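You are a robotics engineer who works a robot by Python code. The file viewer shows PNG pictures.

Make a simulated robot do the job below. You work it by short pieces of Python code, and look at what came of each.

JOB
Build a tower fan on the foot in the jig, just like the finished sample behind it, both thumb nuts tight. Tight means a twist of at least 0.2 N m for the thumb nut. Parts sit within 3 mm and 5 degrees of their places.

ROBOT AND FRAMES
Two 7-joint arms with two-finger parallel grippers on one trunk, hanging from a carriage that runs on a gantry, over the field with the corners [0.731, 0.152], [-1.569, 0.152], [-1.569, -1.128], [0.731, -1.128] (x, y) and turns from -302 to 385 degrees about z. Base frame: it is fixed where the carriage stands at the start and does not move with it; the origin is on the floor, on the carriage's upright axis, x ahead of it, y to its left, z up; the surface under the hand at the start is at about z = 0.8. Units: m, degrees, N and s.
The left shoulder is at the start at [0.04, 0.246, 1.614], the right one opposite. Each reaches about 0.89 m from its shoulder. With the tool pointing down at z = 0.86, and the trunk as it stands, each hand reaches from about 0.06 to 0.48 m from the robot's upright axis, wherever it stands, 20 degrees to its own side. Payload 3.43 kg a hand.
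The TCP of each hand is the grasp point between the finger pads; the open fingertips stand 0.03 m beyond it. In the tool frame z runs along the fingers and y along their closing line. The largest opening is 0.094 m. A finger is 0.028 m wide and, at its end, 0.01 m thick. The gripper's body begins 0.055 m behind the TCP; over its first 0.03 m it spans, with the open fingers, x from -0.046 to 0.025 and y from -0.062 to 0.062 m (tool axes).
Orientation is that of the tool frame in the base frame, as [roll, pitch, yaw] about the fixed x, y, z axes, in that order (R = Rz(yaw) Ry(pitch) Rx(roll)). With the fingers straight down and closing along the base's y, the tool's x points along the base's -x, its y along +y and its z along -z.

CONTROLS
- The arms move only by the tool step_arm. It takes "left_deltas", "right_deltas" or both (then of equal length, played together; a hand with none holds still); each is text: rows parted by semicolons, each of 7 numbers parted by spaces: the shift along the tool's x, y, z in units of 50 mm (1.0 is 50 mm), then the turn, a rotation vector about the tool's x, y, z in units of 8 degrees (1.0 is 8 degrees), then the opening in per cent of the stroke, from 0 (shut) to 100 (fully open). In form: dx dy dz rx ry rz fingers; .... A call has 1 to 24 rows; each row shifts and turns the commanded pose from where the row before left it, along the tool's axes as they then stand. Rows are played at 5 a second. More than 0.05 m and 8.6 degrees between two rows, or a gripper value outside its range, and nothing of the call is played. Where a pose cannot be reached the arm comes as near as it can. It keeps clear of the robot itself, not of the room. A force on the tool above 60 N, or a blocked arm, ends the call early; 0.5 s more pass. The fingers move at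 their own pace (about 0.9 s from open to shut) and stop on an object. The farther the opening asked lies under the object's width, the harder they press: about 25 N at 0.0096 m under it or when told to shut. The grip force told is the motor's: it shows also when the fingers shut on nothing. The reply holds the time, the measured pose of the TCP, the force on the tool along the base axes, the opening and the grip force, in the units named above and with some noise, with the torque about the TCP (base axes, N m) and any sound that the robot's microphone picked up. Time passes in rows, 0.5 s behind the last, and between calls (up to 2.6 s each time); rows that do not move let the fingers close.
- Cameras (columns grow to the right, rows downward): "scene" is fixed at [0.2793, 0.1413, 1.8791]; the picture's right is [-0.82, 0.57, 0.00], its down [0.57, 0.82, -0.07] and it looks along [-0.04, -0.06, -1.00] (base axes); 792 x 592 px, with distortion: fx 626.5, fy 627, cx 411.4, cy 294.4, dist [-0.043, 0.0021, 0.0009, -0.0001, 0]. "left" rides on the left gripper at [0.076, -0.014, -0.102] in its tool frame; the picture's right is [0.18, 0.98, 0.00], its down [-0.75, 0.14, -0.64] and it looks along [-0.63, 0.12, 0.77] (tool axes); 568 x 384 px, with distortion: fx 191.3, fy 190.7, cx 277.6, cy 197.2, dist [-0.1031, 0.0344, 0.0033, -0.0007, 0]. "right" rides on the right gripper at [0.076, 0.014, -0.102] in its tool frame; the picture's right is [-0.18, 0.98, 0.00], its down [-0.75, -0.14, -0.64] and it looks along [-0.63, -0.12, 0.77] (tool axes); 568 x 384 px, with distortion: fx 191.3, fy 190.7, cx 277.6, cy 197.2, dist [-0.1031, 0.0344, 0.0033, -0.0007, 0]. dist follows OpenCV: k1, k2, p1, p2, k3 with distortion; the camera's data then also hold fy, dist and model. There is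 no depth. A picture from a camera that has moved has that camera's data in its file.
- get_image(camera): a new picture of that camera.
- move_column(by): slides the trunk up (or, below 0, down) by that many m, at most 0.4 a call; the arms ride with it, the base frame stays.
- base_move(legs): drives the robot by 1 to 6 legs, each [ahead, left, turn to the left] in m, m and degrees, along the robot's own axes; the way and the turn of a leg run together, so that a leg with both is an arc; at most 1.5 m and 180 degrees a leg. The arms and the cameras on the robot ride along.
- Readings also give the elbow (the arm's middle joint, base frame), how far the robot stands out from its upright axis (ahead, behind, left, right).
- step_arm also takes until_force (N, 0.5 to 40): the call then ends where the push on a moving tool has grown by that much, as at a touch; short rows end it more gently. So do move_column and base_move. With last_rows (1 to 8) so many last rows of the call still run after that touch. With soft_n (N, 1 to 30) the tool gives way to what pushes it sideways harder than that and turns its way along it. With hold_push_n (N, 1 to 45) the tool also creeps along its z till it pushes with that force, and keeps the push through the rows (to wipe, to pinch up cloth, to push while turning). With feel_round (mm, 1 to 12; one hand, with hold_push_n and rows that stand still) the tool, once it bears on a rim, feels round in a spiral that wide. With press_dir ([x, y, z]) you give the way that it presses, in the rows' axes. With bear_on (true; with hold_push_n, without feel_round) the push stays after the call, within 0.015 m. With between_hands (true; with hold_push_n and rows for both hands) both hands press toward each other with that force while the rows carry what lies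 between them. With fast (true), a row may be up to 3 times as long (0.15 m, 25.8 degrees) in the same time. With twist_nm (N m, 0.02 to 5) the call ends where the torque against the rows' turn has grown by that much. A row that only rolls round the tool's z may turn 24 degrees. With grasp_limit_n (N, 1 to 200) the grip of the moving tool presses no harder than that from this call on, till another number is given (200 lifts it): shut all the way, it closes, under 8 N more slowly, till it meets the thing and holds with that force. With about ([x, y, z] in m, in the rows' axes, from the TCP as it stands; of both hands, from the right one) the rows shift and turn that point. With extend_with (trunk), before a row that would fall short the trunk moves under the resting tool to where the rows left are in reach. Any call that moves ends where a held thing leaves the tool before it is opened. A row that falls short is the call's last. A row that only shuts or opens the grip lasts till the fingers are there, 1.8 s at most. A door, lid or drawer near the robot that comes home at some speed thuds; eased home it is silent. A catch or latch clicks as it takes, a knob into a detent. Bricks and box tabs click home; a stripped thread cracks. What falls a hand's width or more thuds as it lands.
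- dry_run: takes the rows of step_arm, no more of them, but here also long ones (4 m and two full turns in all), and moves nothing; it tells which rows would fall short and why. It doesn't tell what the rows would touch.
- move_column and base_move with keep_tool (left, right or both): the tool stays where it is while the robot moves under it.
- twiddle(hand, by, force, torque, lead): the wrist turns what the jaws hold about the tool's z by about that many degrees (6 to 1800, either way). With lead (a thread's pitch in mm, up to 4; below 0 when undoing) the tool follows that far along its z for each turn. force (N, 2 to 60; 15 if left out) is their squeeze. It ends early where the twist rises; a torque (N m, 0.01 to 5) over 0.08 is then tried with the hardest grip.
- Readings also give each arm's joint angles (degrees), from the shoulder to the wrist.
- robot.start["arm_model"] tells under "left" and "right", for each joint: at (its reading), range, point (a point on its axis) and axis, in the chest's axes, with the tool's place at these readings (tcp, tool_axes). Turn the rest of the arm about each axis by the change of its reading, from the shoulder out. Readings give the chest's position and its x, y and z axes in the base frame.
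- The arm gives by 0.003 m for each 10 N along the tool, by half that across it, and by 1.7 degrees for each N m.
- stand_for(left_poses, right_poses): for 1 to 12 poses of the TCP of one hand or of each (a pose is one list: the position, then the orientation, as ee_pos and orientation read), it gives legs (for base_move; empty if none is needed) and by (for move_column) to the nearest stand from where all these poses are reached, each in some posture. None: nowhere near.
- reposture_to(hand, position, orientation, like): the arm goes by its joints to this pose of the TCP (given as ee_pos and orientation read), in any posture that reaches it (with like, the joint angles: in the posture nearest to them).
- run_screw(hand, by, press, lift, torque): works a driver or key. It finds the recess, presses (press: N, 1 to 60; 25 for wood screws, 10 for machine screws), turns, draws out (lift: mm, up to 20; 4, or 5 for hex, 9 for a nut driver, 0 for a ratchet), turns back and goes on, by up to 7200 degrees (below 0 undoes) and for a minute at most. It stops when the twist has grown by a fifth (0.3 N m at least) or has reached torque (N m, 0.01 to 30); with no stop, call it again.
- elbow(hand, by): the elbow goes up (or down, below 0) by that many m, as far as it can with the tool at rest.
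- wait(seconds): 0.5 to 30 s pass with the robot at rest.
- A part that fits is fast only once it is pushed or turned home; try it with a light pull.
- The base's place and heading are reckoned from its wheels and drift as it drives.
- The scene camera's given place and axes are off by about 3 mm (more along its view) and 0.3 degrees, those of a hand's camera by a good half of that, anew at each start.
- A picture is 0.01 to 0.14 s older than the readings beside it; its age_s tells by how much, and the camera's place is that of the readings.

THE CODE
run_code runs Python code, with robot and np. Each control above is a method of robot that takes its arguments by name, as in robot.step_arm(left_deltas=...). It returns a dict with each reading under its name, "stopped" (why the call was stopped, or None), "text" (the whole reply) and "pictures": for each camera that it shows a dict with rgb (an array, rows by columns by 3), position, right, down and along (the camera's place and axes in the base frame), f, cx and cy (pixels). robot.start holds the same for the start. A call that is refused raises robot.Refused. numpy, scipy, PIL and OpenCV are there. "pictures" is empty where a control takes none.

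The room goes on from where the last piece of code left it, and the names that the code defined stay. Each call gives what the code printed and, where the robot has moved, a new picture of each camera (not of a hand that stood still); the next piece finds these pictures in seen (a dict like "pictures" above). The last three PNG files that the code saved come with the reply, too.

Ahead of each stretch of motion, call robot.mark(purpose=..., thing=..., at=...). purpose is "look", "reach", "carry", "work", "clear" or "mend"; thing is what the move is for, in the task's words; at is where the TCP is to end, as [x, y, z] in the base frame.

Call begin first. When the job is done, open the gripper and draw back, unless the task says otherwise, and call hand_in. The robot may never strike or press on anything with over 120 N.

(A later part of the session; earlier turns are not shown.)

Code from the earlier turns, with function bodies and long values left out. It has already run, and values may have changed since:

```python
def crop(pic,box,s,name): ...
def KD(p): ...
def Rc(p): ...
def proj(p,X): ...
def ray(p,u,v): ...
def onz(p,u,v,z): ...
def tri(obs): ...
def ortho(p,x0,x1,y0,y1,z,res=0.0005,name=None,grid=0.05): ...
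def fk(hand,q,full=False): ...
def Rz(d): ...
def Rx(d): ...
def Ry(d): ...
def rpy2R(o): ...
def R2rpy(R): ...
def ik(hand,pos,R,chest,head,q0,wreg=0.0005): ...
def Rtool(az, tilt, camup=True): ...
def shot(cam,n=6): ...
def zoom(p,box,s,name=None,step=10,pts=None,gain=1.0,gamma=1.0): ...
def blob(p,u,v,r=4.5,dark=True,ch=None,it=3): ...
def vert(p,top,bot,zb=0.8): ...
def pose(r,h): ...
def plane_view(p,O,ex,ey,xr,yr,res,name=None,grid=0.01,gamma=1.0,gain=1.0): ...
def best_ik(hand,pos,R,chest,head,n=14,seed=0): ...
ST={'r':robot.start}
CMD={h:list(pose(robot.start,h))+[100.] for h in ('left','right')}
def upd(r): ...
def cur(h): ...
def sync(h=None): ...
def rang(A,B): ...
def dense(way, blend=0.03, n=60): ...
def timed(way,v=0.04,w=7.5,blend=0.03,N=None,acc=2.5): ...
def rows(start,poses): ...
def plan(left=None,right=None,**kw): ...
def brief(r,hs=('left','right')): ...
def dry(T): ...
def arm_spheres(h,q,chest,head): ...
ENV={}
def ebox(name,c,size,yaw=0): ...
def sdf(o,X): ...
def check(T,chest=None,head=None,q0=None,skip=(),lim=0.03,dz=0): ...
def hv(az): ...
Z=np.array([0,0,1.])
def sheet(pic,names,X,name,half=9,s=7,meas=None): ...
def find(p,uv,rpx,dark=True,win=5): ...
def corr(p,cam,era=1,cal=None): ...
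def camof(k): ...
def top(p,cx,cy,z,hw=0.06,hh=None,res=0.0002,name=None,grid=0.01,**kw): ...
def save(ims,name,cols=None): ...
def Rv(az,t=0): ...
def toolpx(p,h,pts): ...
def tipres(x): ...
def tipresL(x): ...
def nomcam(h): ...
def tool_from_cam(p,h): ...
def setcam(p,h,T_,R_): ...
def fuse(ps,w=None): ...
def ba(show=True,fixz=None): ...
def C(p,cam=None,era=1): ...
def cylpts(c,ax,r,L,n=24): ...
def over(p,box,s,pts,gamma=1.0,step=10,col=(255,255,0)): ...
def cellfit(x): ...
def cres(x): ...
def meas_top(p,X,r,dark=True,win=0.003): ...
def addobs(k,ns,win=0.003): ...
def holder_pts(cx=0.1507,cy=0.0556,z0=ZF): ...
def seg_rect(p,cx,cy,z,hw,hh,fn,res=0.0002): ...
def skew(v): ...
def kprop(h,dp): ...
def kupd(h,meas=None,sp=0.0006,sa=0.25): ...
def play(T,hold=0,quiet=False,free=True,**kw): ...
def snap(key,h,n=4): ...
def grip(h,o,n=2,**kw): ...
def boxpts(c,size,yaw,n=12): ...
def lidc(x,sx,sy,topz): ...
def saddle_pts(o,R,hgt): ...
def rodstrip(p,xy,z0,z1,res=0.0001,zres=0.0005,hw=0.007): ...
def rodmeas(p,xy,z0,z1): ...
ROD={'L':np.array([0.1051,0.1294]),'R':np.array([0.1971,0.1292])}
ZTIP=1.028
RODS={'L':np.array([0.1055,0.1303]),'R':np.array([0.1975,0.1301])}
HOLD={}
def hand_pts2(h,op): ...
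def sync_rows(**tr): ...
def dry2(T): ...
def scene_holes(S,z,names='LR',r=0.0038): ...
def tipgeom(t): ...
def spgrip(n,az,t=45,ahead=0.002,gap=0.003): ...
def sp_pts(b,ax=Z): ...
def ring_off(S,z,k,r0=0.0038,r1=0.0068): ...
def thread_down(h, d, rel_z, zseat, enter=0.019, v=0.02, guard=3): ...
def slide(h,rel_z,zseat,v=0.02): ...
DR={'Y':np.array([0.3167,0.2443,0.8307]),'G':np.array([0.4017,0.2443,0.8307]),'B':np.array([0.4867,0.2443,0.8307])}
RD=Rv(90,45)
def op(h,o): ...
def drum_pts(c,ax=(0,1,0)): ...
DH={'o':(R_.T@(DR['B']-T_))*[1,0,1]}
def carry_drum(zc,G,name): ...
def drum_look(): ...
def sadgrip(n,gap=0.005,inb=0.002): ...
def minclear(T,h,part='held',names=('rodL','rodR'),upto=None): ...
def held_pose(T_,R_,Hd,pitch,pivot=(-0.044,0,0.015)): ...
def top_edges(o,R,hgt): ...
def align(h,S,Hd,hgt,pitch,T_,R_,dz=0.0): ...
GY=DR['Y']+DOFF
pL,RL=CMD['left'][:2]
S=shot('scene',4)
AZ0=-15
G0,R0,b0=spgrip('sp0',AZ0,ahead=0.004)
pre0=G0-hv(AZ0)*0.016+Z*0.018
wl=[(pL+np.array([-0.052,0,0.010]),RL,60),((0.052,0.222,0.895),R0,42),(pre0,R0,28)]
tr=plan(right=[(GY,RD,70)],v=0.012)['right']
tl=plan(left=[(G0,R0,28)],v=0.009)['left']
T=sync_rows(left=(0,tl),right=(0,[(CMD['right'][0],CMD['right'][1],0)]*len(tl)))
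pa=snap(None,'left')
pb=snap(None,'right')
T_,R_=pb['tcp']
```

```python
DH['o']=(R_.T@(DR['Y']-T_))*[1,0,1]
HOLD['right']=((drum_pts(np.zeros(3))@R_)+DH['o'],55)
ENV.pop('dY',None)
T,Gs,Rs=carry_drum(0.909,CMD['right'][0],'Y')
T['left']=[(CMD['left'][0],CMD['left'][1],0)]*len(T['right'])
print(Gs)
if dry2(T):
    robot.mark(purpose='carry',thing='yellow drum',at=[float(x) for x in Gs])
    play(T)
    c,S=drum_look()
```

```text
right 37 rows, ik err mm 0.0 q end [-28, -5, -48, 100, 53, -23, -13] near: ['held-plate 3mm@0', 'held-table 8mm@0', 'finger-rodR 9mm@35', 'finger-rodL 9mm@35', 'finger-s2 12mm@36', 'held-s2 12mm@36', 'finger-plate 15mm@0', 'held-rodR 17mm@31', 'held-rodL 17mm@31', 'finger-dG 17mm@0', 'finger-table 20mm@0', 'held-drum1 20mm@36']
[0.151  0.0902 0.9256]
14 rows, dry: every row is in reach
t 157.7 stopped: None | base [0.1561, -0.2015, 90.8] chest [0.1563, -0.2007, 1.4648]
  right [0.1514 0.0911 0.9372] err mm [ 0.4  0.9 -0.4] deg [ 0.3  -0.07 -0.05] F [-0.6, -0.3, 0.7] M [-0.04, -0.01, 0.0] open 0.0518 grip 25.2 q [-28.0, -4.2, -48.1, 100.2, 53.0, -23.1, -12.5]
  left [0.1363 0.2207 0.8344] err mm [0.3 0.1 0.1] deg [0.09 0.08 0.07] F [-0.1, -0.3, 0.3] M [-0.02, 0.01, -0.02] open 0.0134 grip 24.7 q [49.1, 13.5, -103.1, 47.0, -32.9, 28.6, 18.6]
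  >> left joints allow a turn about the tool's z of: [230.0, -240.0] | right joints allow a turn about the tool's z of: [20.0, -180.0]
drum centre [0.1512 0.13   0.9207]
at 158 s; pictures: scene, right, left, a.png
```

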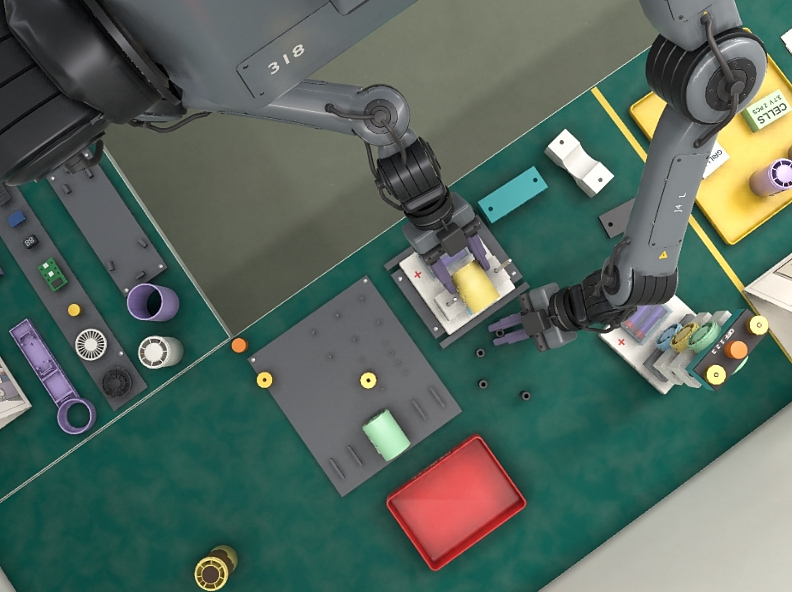

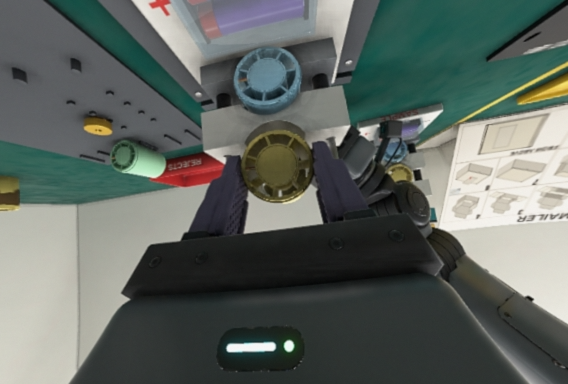

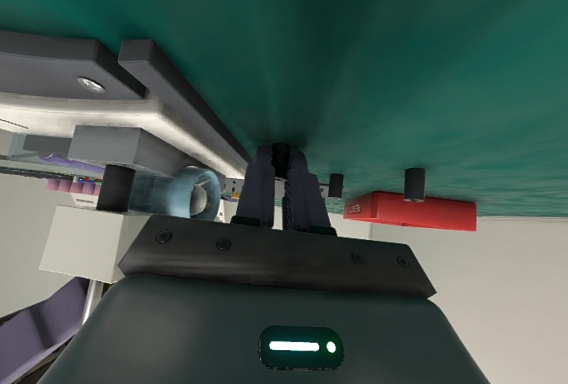

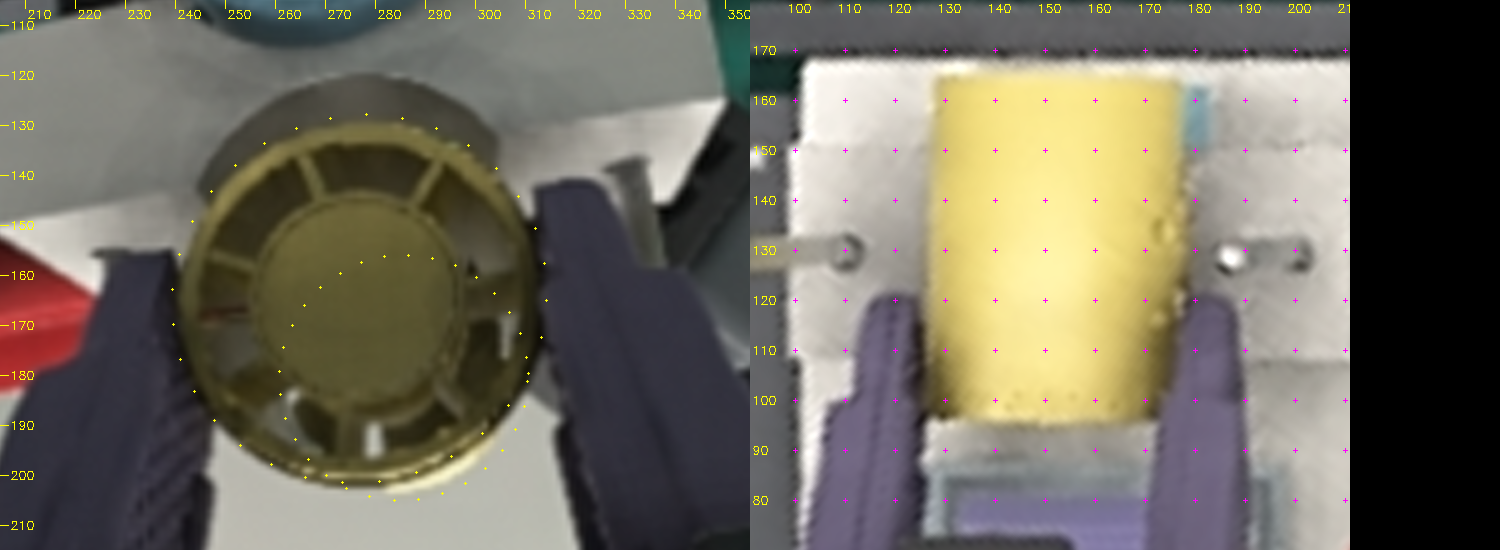

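```python
p0,R_=CMD['right'][:2]
tg=np.array([p0[0]-0.0003,p0[1]-0.0006,Gs[2]-0.004])
r=play(plan(right=[(tg,R_,0)],v=0.005),until_force=3,free=False)
c,S=drum_look()
```

```text
t 159.6 stopped: stopped in row 6 (right hand): the force on the tool changed by as much as was asked; the commanded pose now lies on the row's line, as far along as the tool got | base [0.1561, -0.2015, 90.8] chest [0.1563, -0.2007, 1.4647]
  right [0.1522 0.0889 0.9246] err mm [ 1.2 -1.3 -0. ] deg [ 0.29 -0.07  0.06] F [-0.2, -0.3, -1.2] M [-0.05, 0.03, 0.03] open 0.0518 grip 24.8 q [-27.7, -4.2, -47.5, 98.0, 51.7, -22.2, -10.6]
  >> right joints allow a turn about the tool's z of: [20.0, -190.0] | stopped in row 6 (right hand): the force on the tool changed by as much as was asked; the commanded pose now lies on the row's line, as far along as the tool got
drum centre [0.1514 0.1287 0.9083]
at 160 s; pictures: scene, right, a.png
```

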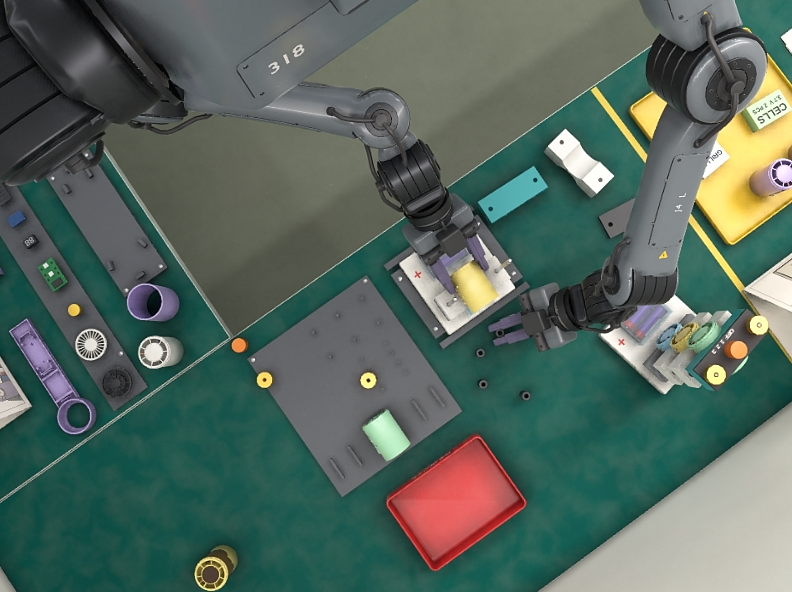

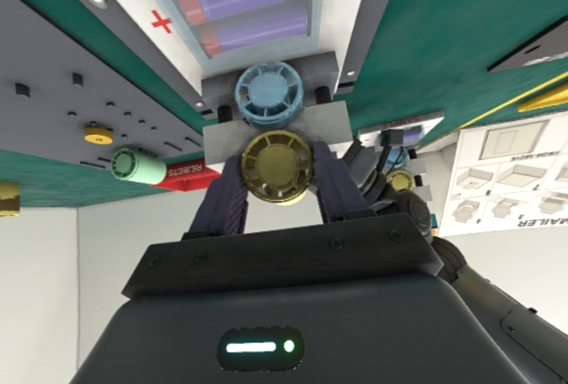

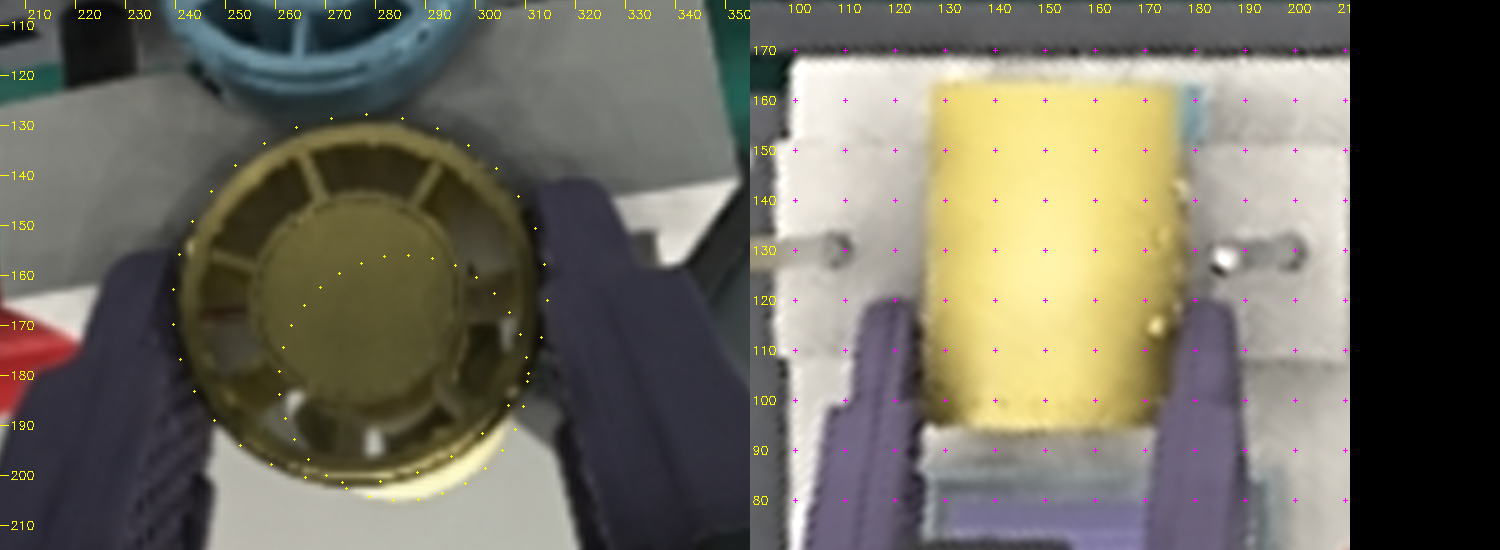

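```python
ebox('drum2',(0.1511,0.1293,0.909),(0.052,0.069,0.052)); ENV.pop('sp0',None)
HOLD.pop('right',None)
pa=snap(None,'left'); Tl,Rl=pa['tcp']
HS={'left':(Rl.T@(b0-Tl))*[1,0,1]}; print(HS)
HOLD['left']=(sp_pts(np.zeros(3))@Rl+HS['left'],15)
AZL=-8; RLs=Rv(AZL,45); GL=np.r_[ROD['L'][:2],ZTIP+0.004]-RLs@HS['left']
pl=CMD['left'][0]
wl=[(pl+np.array([-0.008,0.004,0.045]),CMD['left'][1],0),((0.085,0.205,1.02),RLs,0),(GL+np.array([0,0.012,0.016]),RLs,0),(GL,RLs,0)]
tl=plan(left=wl,v=0.035,blend=[0.02,0.04,0.008])['left']
check({'left':plan(left=wl,v=0.012,blend=[0.02,0.04,0.008])['left']},lim=0.025)
GLs=np.r_[ROD['L'][:2],0.896]-RLs@HS['left']; check({'left':[(GLs,RLs,0),(GLs,RLs,26)]},lim=0.02)
AZ1=186
G1,R1,b1=spgrip('sp1',AZ1,ahead=0.005); pre1=G1-hv(AZ1)*0.016+Z*0.018
pr,Rr=CMD['right'][:2]
op('right',61)
wr=[(pr+np.array([0,-0.042,0.026]),Rr,61),((0.255,0.06,0.95),Rv(130,45),45),((0.275,0.215,0.90),R1,30),(pre1,R1,28)]
tr=[(pr,Rr,61)]*3+plan(right=wr,v=0.035,blend=[0.015,0.05,0.04])['right']
check({'right':plan(right=wr+[(G1,R1,28)],v=0.012,blend=[0.015,0.05,0.04,0.005])['right']},lim=0.025)
op('right',0)
T=sync_rows(left=(3,tl),right=(0,tr)); print(len(tl),len(tr)); dry2(T)
save([over(C(pa),(220,110,340,220),7,sp_pts(Tl+Rl@HS['left']))],'a.png')
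```

```text
{'left': array([ 0.0131, -0.    ,  0.0348])}
left 27 rows, ik err mm 0.0 q end [58, 52, -91, 117, -40, 2, 44] near: ['held-table 4mm@0', 'held-rodL 5mm@26', 'finger-table 7mm@0', 'finger-rodL 8mm@26', 'finger-jig 13mm@0', 'body-s2 13mm@0', 'finger-sp1 19mm@0', 'held-jig 24mm@0', 'body-drum2 25mm@0']
left 2 rows, ik err mm 0.0 q end [49, 42, -99, 96, -29, 6, 30] near: ['held-rodL -0mm@0', 'held-s2 -0mm@0', 'finger-drum2 1mm@1', 'finger-s2 3mm@0', 'finger-rodL 4mm@0', 'held-drum2 13mm@0', 'body-rodL 17mm@0']
right 34 rows, ik err mm 0.0 q end [31, 18, -57, 48, -55, 5, -6] near: ['cam-dG -2mm@31', 'finger-drum2 3mm@0', 'finger-table 3mm@33', 'finger-sp1 5mm@32', 'finger-sp2 5mm@32', 'finger-s2 6mm@0', 'finger-rodL 9mm@0', 'finger-rodR 9mm@0', 'finger-jig 15mm@33', 'finger-drum1 22mm@0']
11 21
21 rows, dry: every row is in reach
at 160 s; pictures: scene, a.png
```

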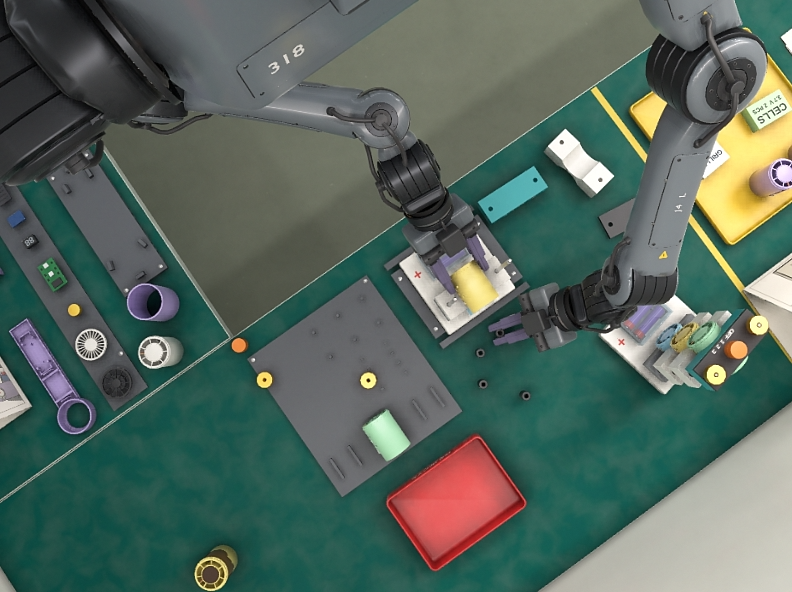

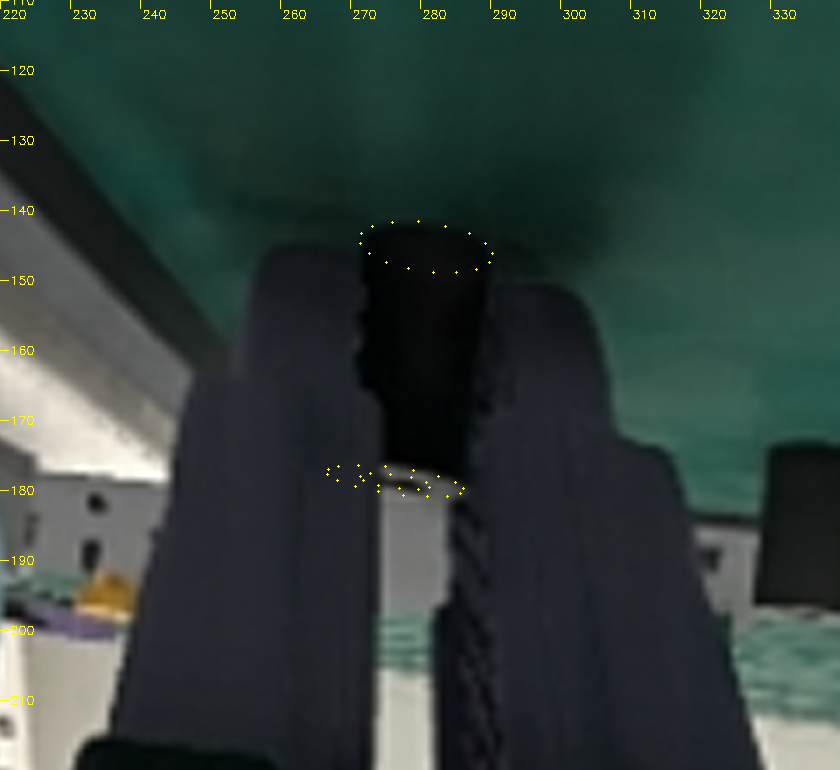

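```python
for az in (186,178,170,162):
  for t in (45,38):
    G1,R1,b1=spgrip('sp1',az,t=t,ahead=0.005); pre1=G1-hv(az)*0.006+Z*0.024
    print(az,t,end=' '); check({'right':[(pre1,R1,28),(G1,R1,28)]},lim=0.025,q0=[31,18,-57,48,-55,5,-6])
RLs=Rv(0,45);GLs=np.r_[ROD['L'][:2],0.896]-RLs@HS['left']; check({'left':[(GLs,RLs,0),(GLs,RLs,26)]},lim=0.02)
```

```text
186 45 right 2 rows, ik err mm 0.0 q end [31, 18, -57, 48, -55, 5, -6] near: ['finger-table 3mm@1', 'finger-sp1 5mm@1', 'finger-sp2 6mm@1', 'cam-dG 6mm@0', 'finger-jig 15mm@1']
186 38 right 2 rows, ik err mm 0.0 q end [31, 19, -58, 54, -54, -4, -1] near: ['finger-table 3mm@1', 'finger-sp1 5mm@1', 'finger-sp2 6mm@1', 'cam-dG 12mm@1', 'finger-jig 15mm@1', 'body-s2 23mm@1']
178 45 right 2 rows, ik err mm 0.0 q end [25, 21, -53, 56, -49, 1, 0] near: ['finger-table 3mm@1', 'finger-sp1 5mm@1', 'cam-dG 6mm@0', 'finger-sp2 9mm@1', 'finger-jig 12mm@1', 'body-s2 23mm@1']
178 38 right 2 rows, ik err mm 0.0 q end [26, 21, -55, 61, -49, -8, 4] near: ['finger-table 3mm@1', 'finger-sp1 5mm@1', 'finger-sp2 9mm@1', 'cam-dG 12mm@1', 'body-s2 13mm@1', 'finger-jig 14mm@1']
170 45 right 2 rows, ik err mm 0.0 q end [20, 23, -49, 63, -43, -3, 5] near: ['finger-table 3mm@1', 'finger-sp1 4mm@1', 'finger-jig 10mm@1', 'body-s2 12mm@1', 'finger-sp2 13mm@1', 'cam-dG 20mm@1', 'cam-nut0 23mm@1']
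170 38 right 2 rows, ik err mm 0.0 q end [21, 23, -52, 66, -43, -12, 9] near: ['finger-table 3mm@1', 'finger-sp1 4mm@1', 'body-s2 7mm@1', 'finger-jig 12mm@1', 'finger-sp2 13mm@1', 'cam-dG 24mm@1']
162 45 right 2 rows, ik err mm 0.0 q end [15, 24, -46, 69, -37, -8, 8] near: ['body-s2 2mm@1', 'finger-table 3mm@1', 'finger-sp1 4mm@1', 'finger-jig 9mm@1', 'finger-sp2 16mm@1', 'cam-nut0 20mm@1', 'body-rodR 24mm@1']
162 38 right 2 rows, ik err mm 0.0 q end [17, 23, -49, 71, -38, -16, 13] near: ['finger-table 3mm@1', 'body-s2 3mm@1', 'finger-sp1 4mm@1', 'finger-jig 11mm@1', 'finger-sp2 16mm@1', 'body-drum2 23mm@1', 'body-rodR 23mm@1']
left 2 rows, ik err mm 0.0 q end [46, 45, -98, 99, -23, 0, 34] near: ['held-rodL -0mm@0', 'held-s2 -0mm@0', 'finger-s2 3mm@0', 'finger-rodL 4mm@0', 'finger-drum2 4mm@0', 'held-drum2 13mm@0', 'body-rodL 17mm@0']
at 160 s; pictures: none, as the robot has not moved
```

```python
RLs=Rv(0,45); GL=np.r_[ROD['L'][:2],ZTIP+0.004]-RLs@HS['left']
wl=[(pl+np.array([-0.008,0.004,0.045]),CMD['left'][1],0),((0.085,0.205,1.03),RLs,0),(GL+np.array([0,0.012,0.016]),RLs,0),(GL,RLs,0)]
tl=plan(left=wl,v=0.03,blend=[0.02,0.04,0.008])['left']
check({'left':plan(left=wl,v=0.012,blend=[0.02,0.04,0.008])['left']},lim=0.02)
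AZ1=173
G1,R1,b1=spgrip('sp1',AZ1,ahead=0.005); pre1=G1-hv(AZ1)*0.008+Z*0.022
op('right',61)
wr=[(pr+np.array([0,-0.042,0.026]),Rr,61),((0.255,0.06,0.95),Rv(130,45),45),((0.25,0.218,0.92),R1,30),(pre1,R1,28)]
tr=[(pr,Rr,61)]*3+plan(right=wr,v=0.035,blend=[0.015,0.05,0.04])['right']
check({'right':plan(right=wr+[(G1,R1,28)],v=0.012,blend=[0.015,0.05,0.04,0.005])['right']},lim=0.025)
op('right',0)
T=sync_rows(left=(3,tl),right=(0,tr)); print(len(tl),len(tr))
if dry2(T):
    robot.mark(purpose='carry',thing='spacer for the left rod; right hand lets go of the yellow drum and reaches for the next spacer',at=[float(x) for x in GL])
    play(T)
def sp_look(h,k):
    p=snap(None,h); T_,R_=p['tcp']; b=T_+R_@HS[h]; S=shot('scene',6)
    print('spacer base - rod mm',np.round((b-np.r_[ROD[k][:2],ZTIP])*1000,2))
    o=scene_holes(S,b[2]+0.026,k)
    return [over(C(p),(235,100,325,200),7,np.vstack([sp_pts(b),cylpts(np.r_[ROD[k][:2],ZTIP-0.01],Z,0.003,0.02,12)])),top(C(S),RODS[k][0],RODS[k][1],b[2]+0.026,0.025,res=0.0001,grid=0.005)],o[k]
ims,o=sp_look('left','L'); pb=snap(None,'right')
save(ims+[over(C(pb),(230,100,330,200),7,sp_pts(b1))],'a.png',3)
```

```text
left 27 rows, ik err mm 0.0 q end [54, 54, -89, 120, -36, -5, 48] near: ['held-table 4mm@0', 'held-rodL 5mm@26', 'finger-table 7mm@0', 'finger-rodL 8mm@26', 'finger-jig 13mm@0', 'body-s2 13mm@0', 'finger-sp1 19mm@0']
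right 34 rows, ik err mm 0.0 q end [22, 22, -50, 61, -46, -2, 3] near: ['finger-drum2 3mm@0', 'finger-table 3mm@33', 'finger-sp1 5mm@33', 'finger-s2 6mm@0', 'finger-rodL 9mm@0', 'finger-rodR 9mm@0', 'cam-dG 11mm@31', 'finger-jig 11mm@33', 'finger-sp2 11mm@33', 'body-s2 16mm@33', 'finger-drum1 22mm@0', 'cam-nut0 24mm@33']
12 19
19 rows, dry: every row is in reach
t 164.2 stopped: None | base [0.1561, -0.2015, 90.8] chest [0.1564, -0.2007, 1.4643]
  left [0.0884 0.1288 1.0664] err mm [-1.4 -0.6  0.5] deg [-0.   0.  -0.2] F [0.1, -0.2, -0.3] M [0.02, 0.0, -0.02] open 0.0134 grip 24.8 q [53.4, 54.1, -88.5, 120.6, -36.7, -5.1, 47.8]
  right [0.2203 0.2222 0.8555] err mm [ 0.2 -0.1 -0.7] deg [ 0.03 -0.31 -0.07] F [0.3, 0.5, 0.4] M [0.01, 0.0, 0.02] open 0.0275 grip 0.0 q [20.3, 25.5, -48.4, 67.7, -47.3, -4.6, 5.7]
  >> left joints allow a turn about the tool's z of: [230.0, -130.0] | right joints allow a turn about the tool's z of: [210.0, -240.0]
spacer base - rod mm [-1.29 -0.53  4.47]
scene hole L off mm [-2.84  1.11] dia 9.3
at 164 s; pictures: scene, right, left
```

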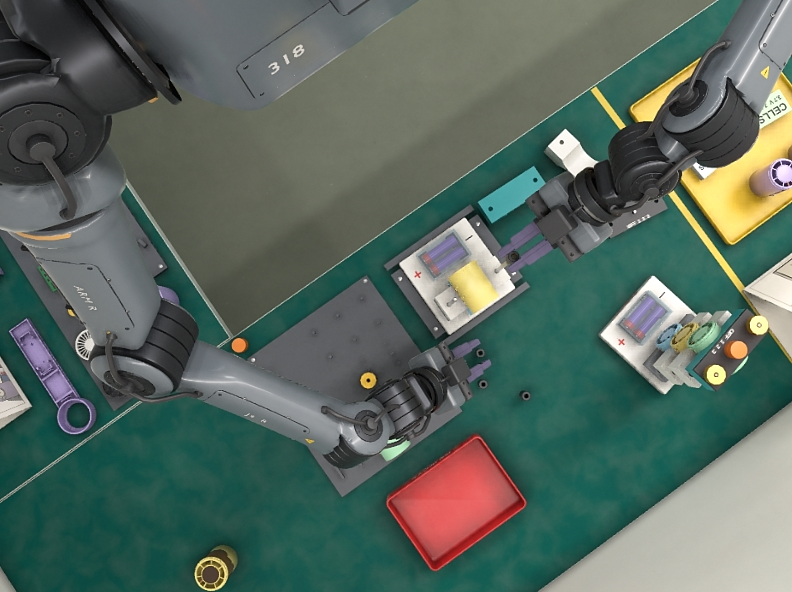

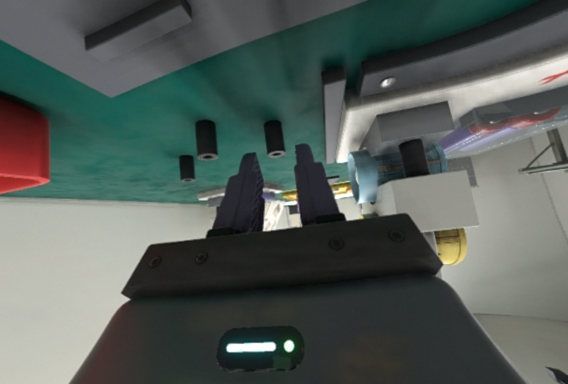

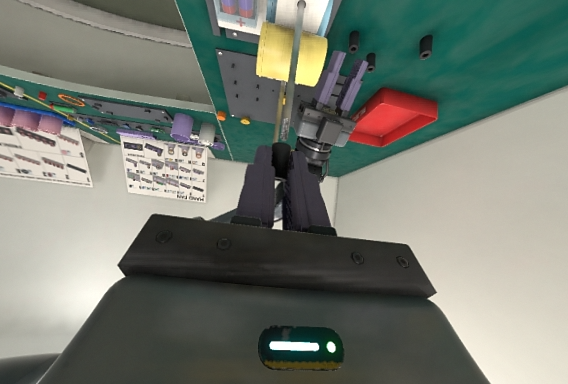

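```python
ims,o=sp_look('left','L'); pb=snap(None,'right')
save(ims+[over(C(pb),(230,100,330,200),7,sp_pts(b1))],'b.png',3)
```

```text
spacer base - rod mm [-1.29 -0.53  4.47]
scene hole L off mm [-2.82  1.09] dia 9.4
at 164 s; pictures: none, as the robot has not moved
```

```python
save(ims+[over(C(pb),(230,100,330,200),7,sp_pts(b1))],'a.png',2)
```

```text
at 164 s; pictures: a.png
```

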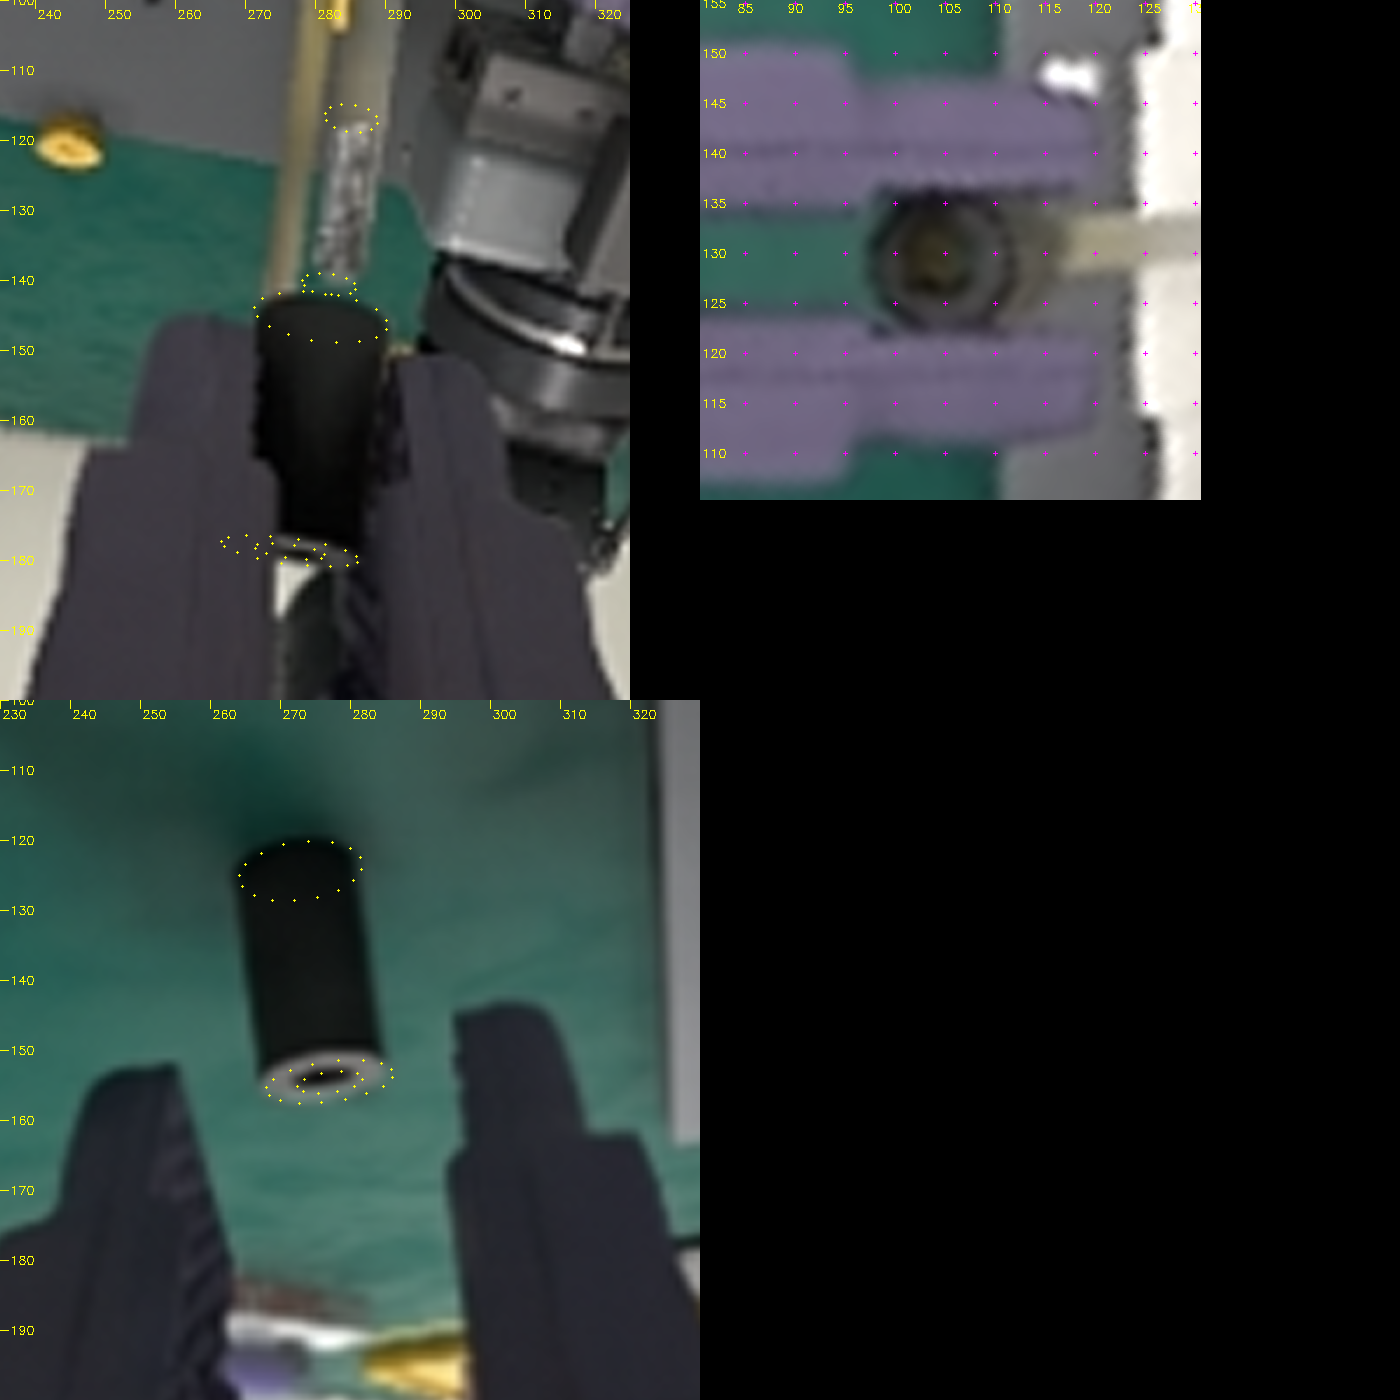

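```python
G1c=G1+np.array([0,0.0005,0])
tr=plan(right=[(G1c,R1,28)],v=0.009)['right']
p0=CMD['left'][0]+np.array([0.0011,0.0009,-0.002])
tl=plan(left=[(p0,CMD['left'][1],0)],v=0.002)['left']
play(sync_rows(left=(0,tl),right=(0,tr)),free=False)
ims,o=sp_look('left','L'); pb=snap(None,'right')
save(ims+[over(C(pb),(230,110,330,200),6,sp_pts(b1))],'a.png',3)
```

```text
t 165.6 stopped: None | base [0.1561, -0.2015, 90.8] chest [0.1563, -0.2008, 1.4643]
  left [0.0901 0.1299 1.0627] err mm [ 0.1 -0.  -1.5] deg [-0.    0.02 -0.18] F [0.7, 0.2, 0.8] M [0.01, -0.01, -0.02] open 0.0134 grip 25.3 q [53.2, 53.6, -88.5, 119.9, -36.6, -5.1, 47.5]
  right [0.2128 0.2225 0.8357] err mm [ 0.6 -1.2  1.5] deg [ 0.03 -0.31 -0.07] F [0.4, -0.2, -0.6] M [-0.02, 0.02, 0.01] open 0.0275 grip 0.0 q [21.5, 22.5, -49.9, 61.3, -45.8, -2.8, 2.9]
  >> left joints allow a turn about the tool's z of: [230.0, -130.0] | right joints allow a turn about the tool's z of: [220.0, -240.0]
spacer base - rod mm [0.42 0.41 1.25]
scene hole L off mm [-0.51  1.81] dia 8.1
at 166 s; pictures: scene, right, left, a.png
```

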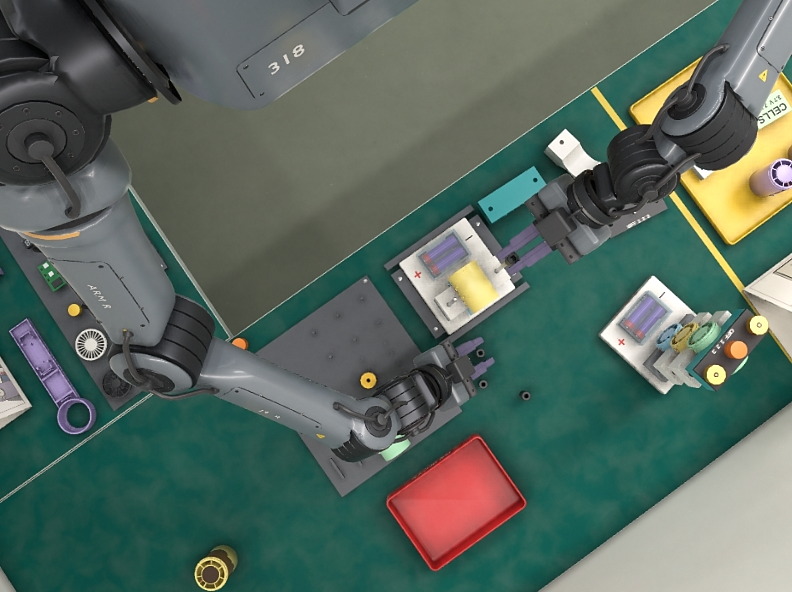

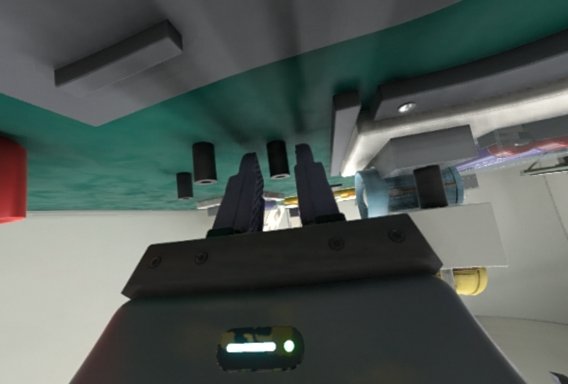

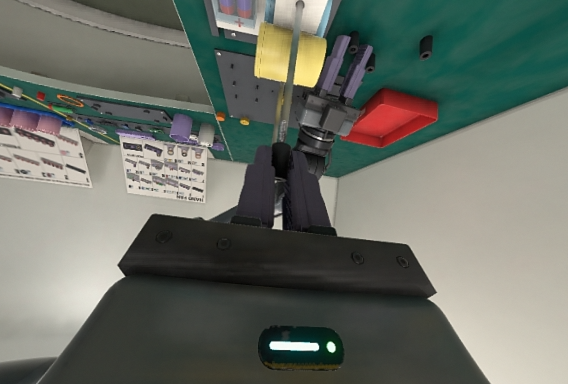

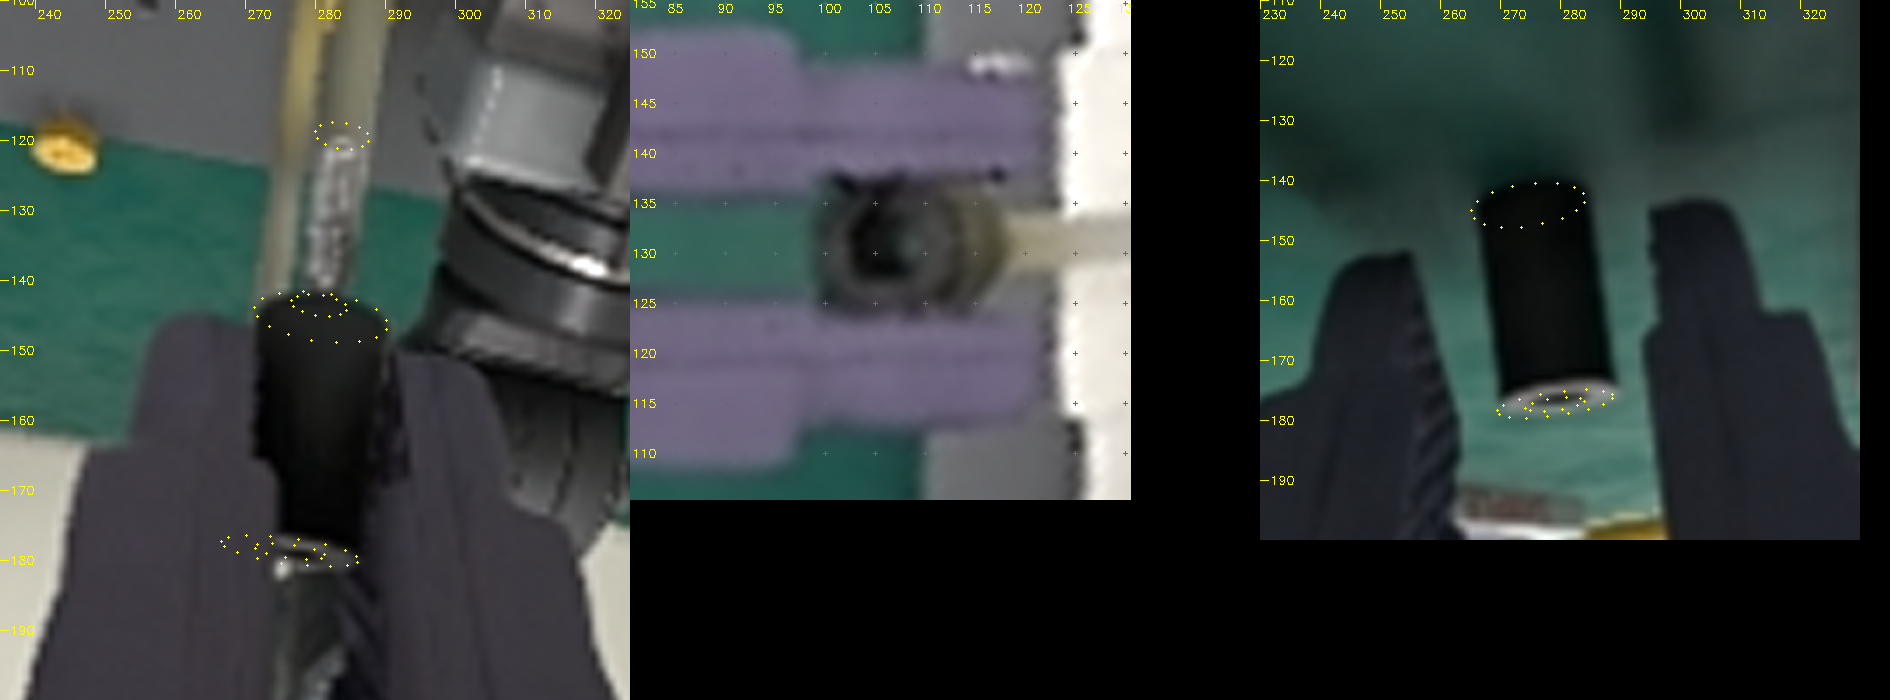

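```python
def thread2(h,d,rel_z,zseat,other=None,enter=0.017,v=0.02):
    p0=CMD[h][0]+np.r_[d,0]; R_=CMD[h][1]
    T=plan(**{h:[(p0-Z*0.001,R_,0),(p0-Z*enter,R_,0)]},v=0.005,blend=0.0005)
    if other: T[other]=[(CMD[other][0],CMD[other][1],0)]*len(T[h])
    r=play(T,until_force=3,quiet=True,free=False)
    if r['stopped']: print('underside at',cur(h)[0][2]-rel_z); return False
    return slide(h,rel_z,zseat,v)
rel=-(CMD['left'][1]@HS['left'])[2]; print(rel)
robot.mark(purpose='carry',thing='spacer onto the left rod',at=[float(CMD['left'][0][0]),float(CMD['left'][0][1]),0.896+float(rel)])
ok=thread2('left',np.array([-0.0003,-0.0002]),rel,0.896,'right'); print(ok)
brief(ST['r'],['right'])
```

```text
0.033897366621589334
t 169.2 stopped: None | base [0.1561, -0.2015, 90.8] chest [0.1562, -0.2007, 1.4653]
  left [0.0896 0.1292 0.9395] err mm [-0.1 -0.5 -0.4] deg [-0.    0.02 -0.18] F [0.0, -0.1, -0.5] M [0.0, 0.03, 0.02] open 0.0134 grip 24.6 q [43.6, 45.4, -93.4, 100.5, -26.4, -1.0, 33.3]
  >> left joints allow a turn about the tool's z of: [230.0, -150.0]
t 170.7 stopped: stopped in row 5 (left hand): the force on the tool changed by as much as was asked; the commanded pose now lies on the row's line, as far along as the tool got | base [0.1561, -0.2015, 90.8] chest [0.1563, -0.2007, 1.4652]
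  left [0.0903 0.1295 0.929 ] err mm [ 0.6 -0.2  0. ] deg [-0.    0.02 -0.18] F [0.8, 0.0, 0.9] M [-0.02, -0.02, -0.01] open 0.0134 grip 24.5 q [42.8, 44.5, -93.6, 98.7, -25.8, -0.3, 32.3]
  >> left joints allow a turn about the tool's z of: [230.0, -170.0] | stopped in row 5 (left hand): the force on the tool changed by as much as was asked; the commanded pose now lies on the row's line, as far along as the tool got
underside at 0.8951, expected 0.8960
True
t 170.7 stopped: stopped in row 5 (left hand): the force on the tool changed by as much as was asked; the commanded pose now lies on the row's line, as far along as the tool got | base [0.1561, -0.2015, 90.8] chest [0.1563, -0.2007, 1.4652]
  right [0.2126 0.2225 0.8357] err mm [ 0.4 -1.2  1.5] deg [ 0.1  -0.32 -0.14] F [0.3, -0.3, 0.0] M [-0.02, -0.02, -0.01] open 0.0132 grip 24.8 q [21.6, 22.4, -50.0, 61.0, -45.7, -2.6, 2.7]
  >> left joints allow a turn about the tool's z of: [230.0, -170.0] | stopped in row 5 (left hand): the force on the tool changed by as much as was asked; the commanded pose now lies on the row's line, as far along as the tool got
at 171 s; pictures: scene, right, left
```

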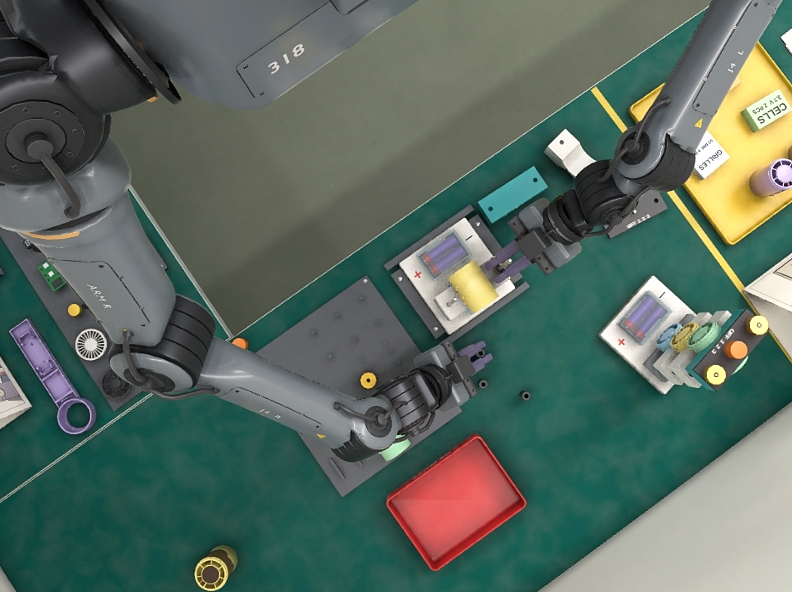

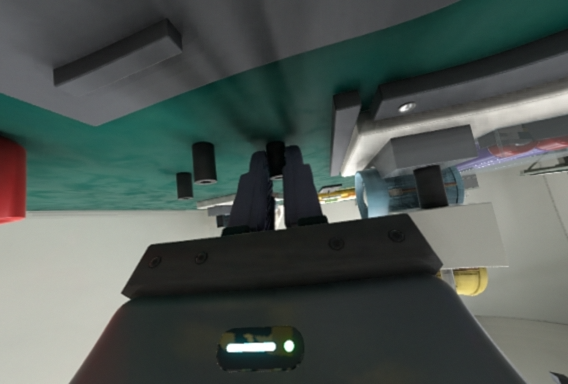

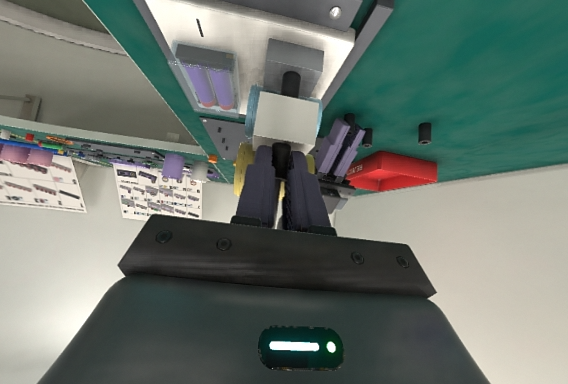

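```python
ebox('p2L',(0.1051,0.1294,0.909),(0.015,0.015,0.026)); ENV.pop('sp1',None); HOLD.pop('left',None)
pb=snap(None,'right'); Tr,Rr=pb['tcp']
HS['right']=(Rr.T@(b1-Tr))*[1,0,1]; print(HS)
HOLD['right']=(sp_pts(np.zeros(3))@Rr+HS['right'],15)
RRs=Rv(180,45); GR=np.r_[ROD['R'][:2],ZTIP+0.004]-RRs@HS['right']
pr=CMD['right'][0]
wr=[(pr+np.array([0.003,0.002,0.05]),CMD['right'][1],0),((0.22,0.205,1.03),RRs,0),(GR+np.array([0,0.012,0.016]),RRs,0),(GR,RRs,0)]
tr=plan(right=wr,v=0.025,blend=[0.02,0.04,0.008])['right']
check({'right':plan(right=wr,v=0.012,blend=[0.02,0.04,0.008])['right']},lim=0.02)
GRs=np.r_[ROD['R'][:2],0.896]-RRs@HS['right']; check({'right':[(GRs,RRs,0),(GRs,RRs,26)]},lim=0.02)
GA,RA,azA,cA=sadgrip('whiteA',inb=0.007); print(GA,azA,cA)
preA=GA-hv(azA)*0.02+Z*0.028
pl,Rl=CMD['left'][:2]
op('left',26)
wl=[(pl+np.array([-0.04,0,0.012]),Rl,26),((-0.05,0.03,0.95),Rv(55,45),60),(preA+np.array([0,-0.005,0.025]),RA,64),(preA,RA,64)]
tl=[(pl,Rl,26)]*2+plan(left=wl,v=0.035,blend=[0.015,0.06,0.015])['left']
check({'left':plan(left=wl+[(GA,RA,64)],v=0.012,blend=[0.015,0.06,0.015,0.005])['left']},lim=0.025)
op('left',0)
T=sync_rows(left=(0,tl),right=(0,tr)); print(len(tl),len(tr)); dry2(T)
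save([over(C(pb),(220,110,340,220),7,sp_pts(Tr+Rr@HS['right']))],'a.png')
```

```text
{'left': array([ 0.0131, -0.    ,  0.0348]), 'right': array([ 0.0132, -0.    ,  0.0364])}
right 27 rows, ik err mm 0.0 q end [16, 42, -40, 119, -65, -15, 38] near: ['held-table 3mm@0', 'held-rodR 5mm@26', 'finger-table 7mm@0', 'finger-rodR 9mm@26', 'cam-dG 11mm@1', 'body-s2 17mm@0', 'finger-sp2 17mm@0', 'finger-jig 18mm@0']
right 2 rows, ik err mm 0.0 q end [12, 37, -48, 97, -51, -12, 15] near: ['held-rodR -0mm@0', 'held-s2 -0mm@0', 'finger-s2 4mm@0', 'finger-rodR 4mm@0', 'finger-drum2 5mm@0', 'held-drum2 13mm@0', 'body-rodR 18mm@0']
[-0.1255  0.0106  0.8359] 99.4176499766314 [-0.1337  0.06    0.8   ]
left 31 rows, ik err mm 0.0 q end [-4, 47, -89, 95, 63, -34, 54] near: ['finger-s2 3mm@0', 'finger-p2L 4mm@0', 'finger-table 5mm@30', 'finger-drum2 8mm@0', 'finger-whiteA 8mm@26', 'finger-rodL 9mm@0', 'finger-teal 19mm@30', 'body-rodL 21mm@0']
19 14
19 rows, dry: every row is in reach
at 171 s; pictures: scene, a.png
```

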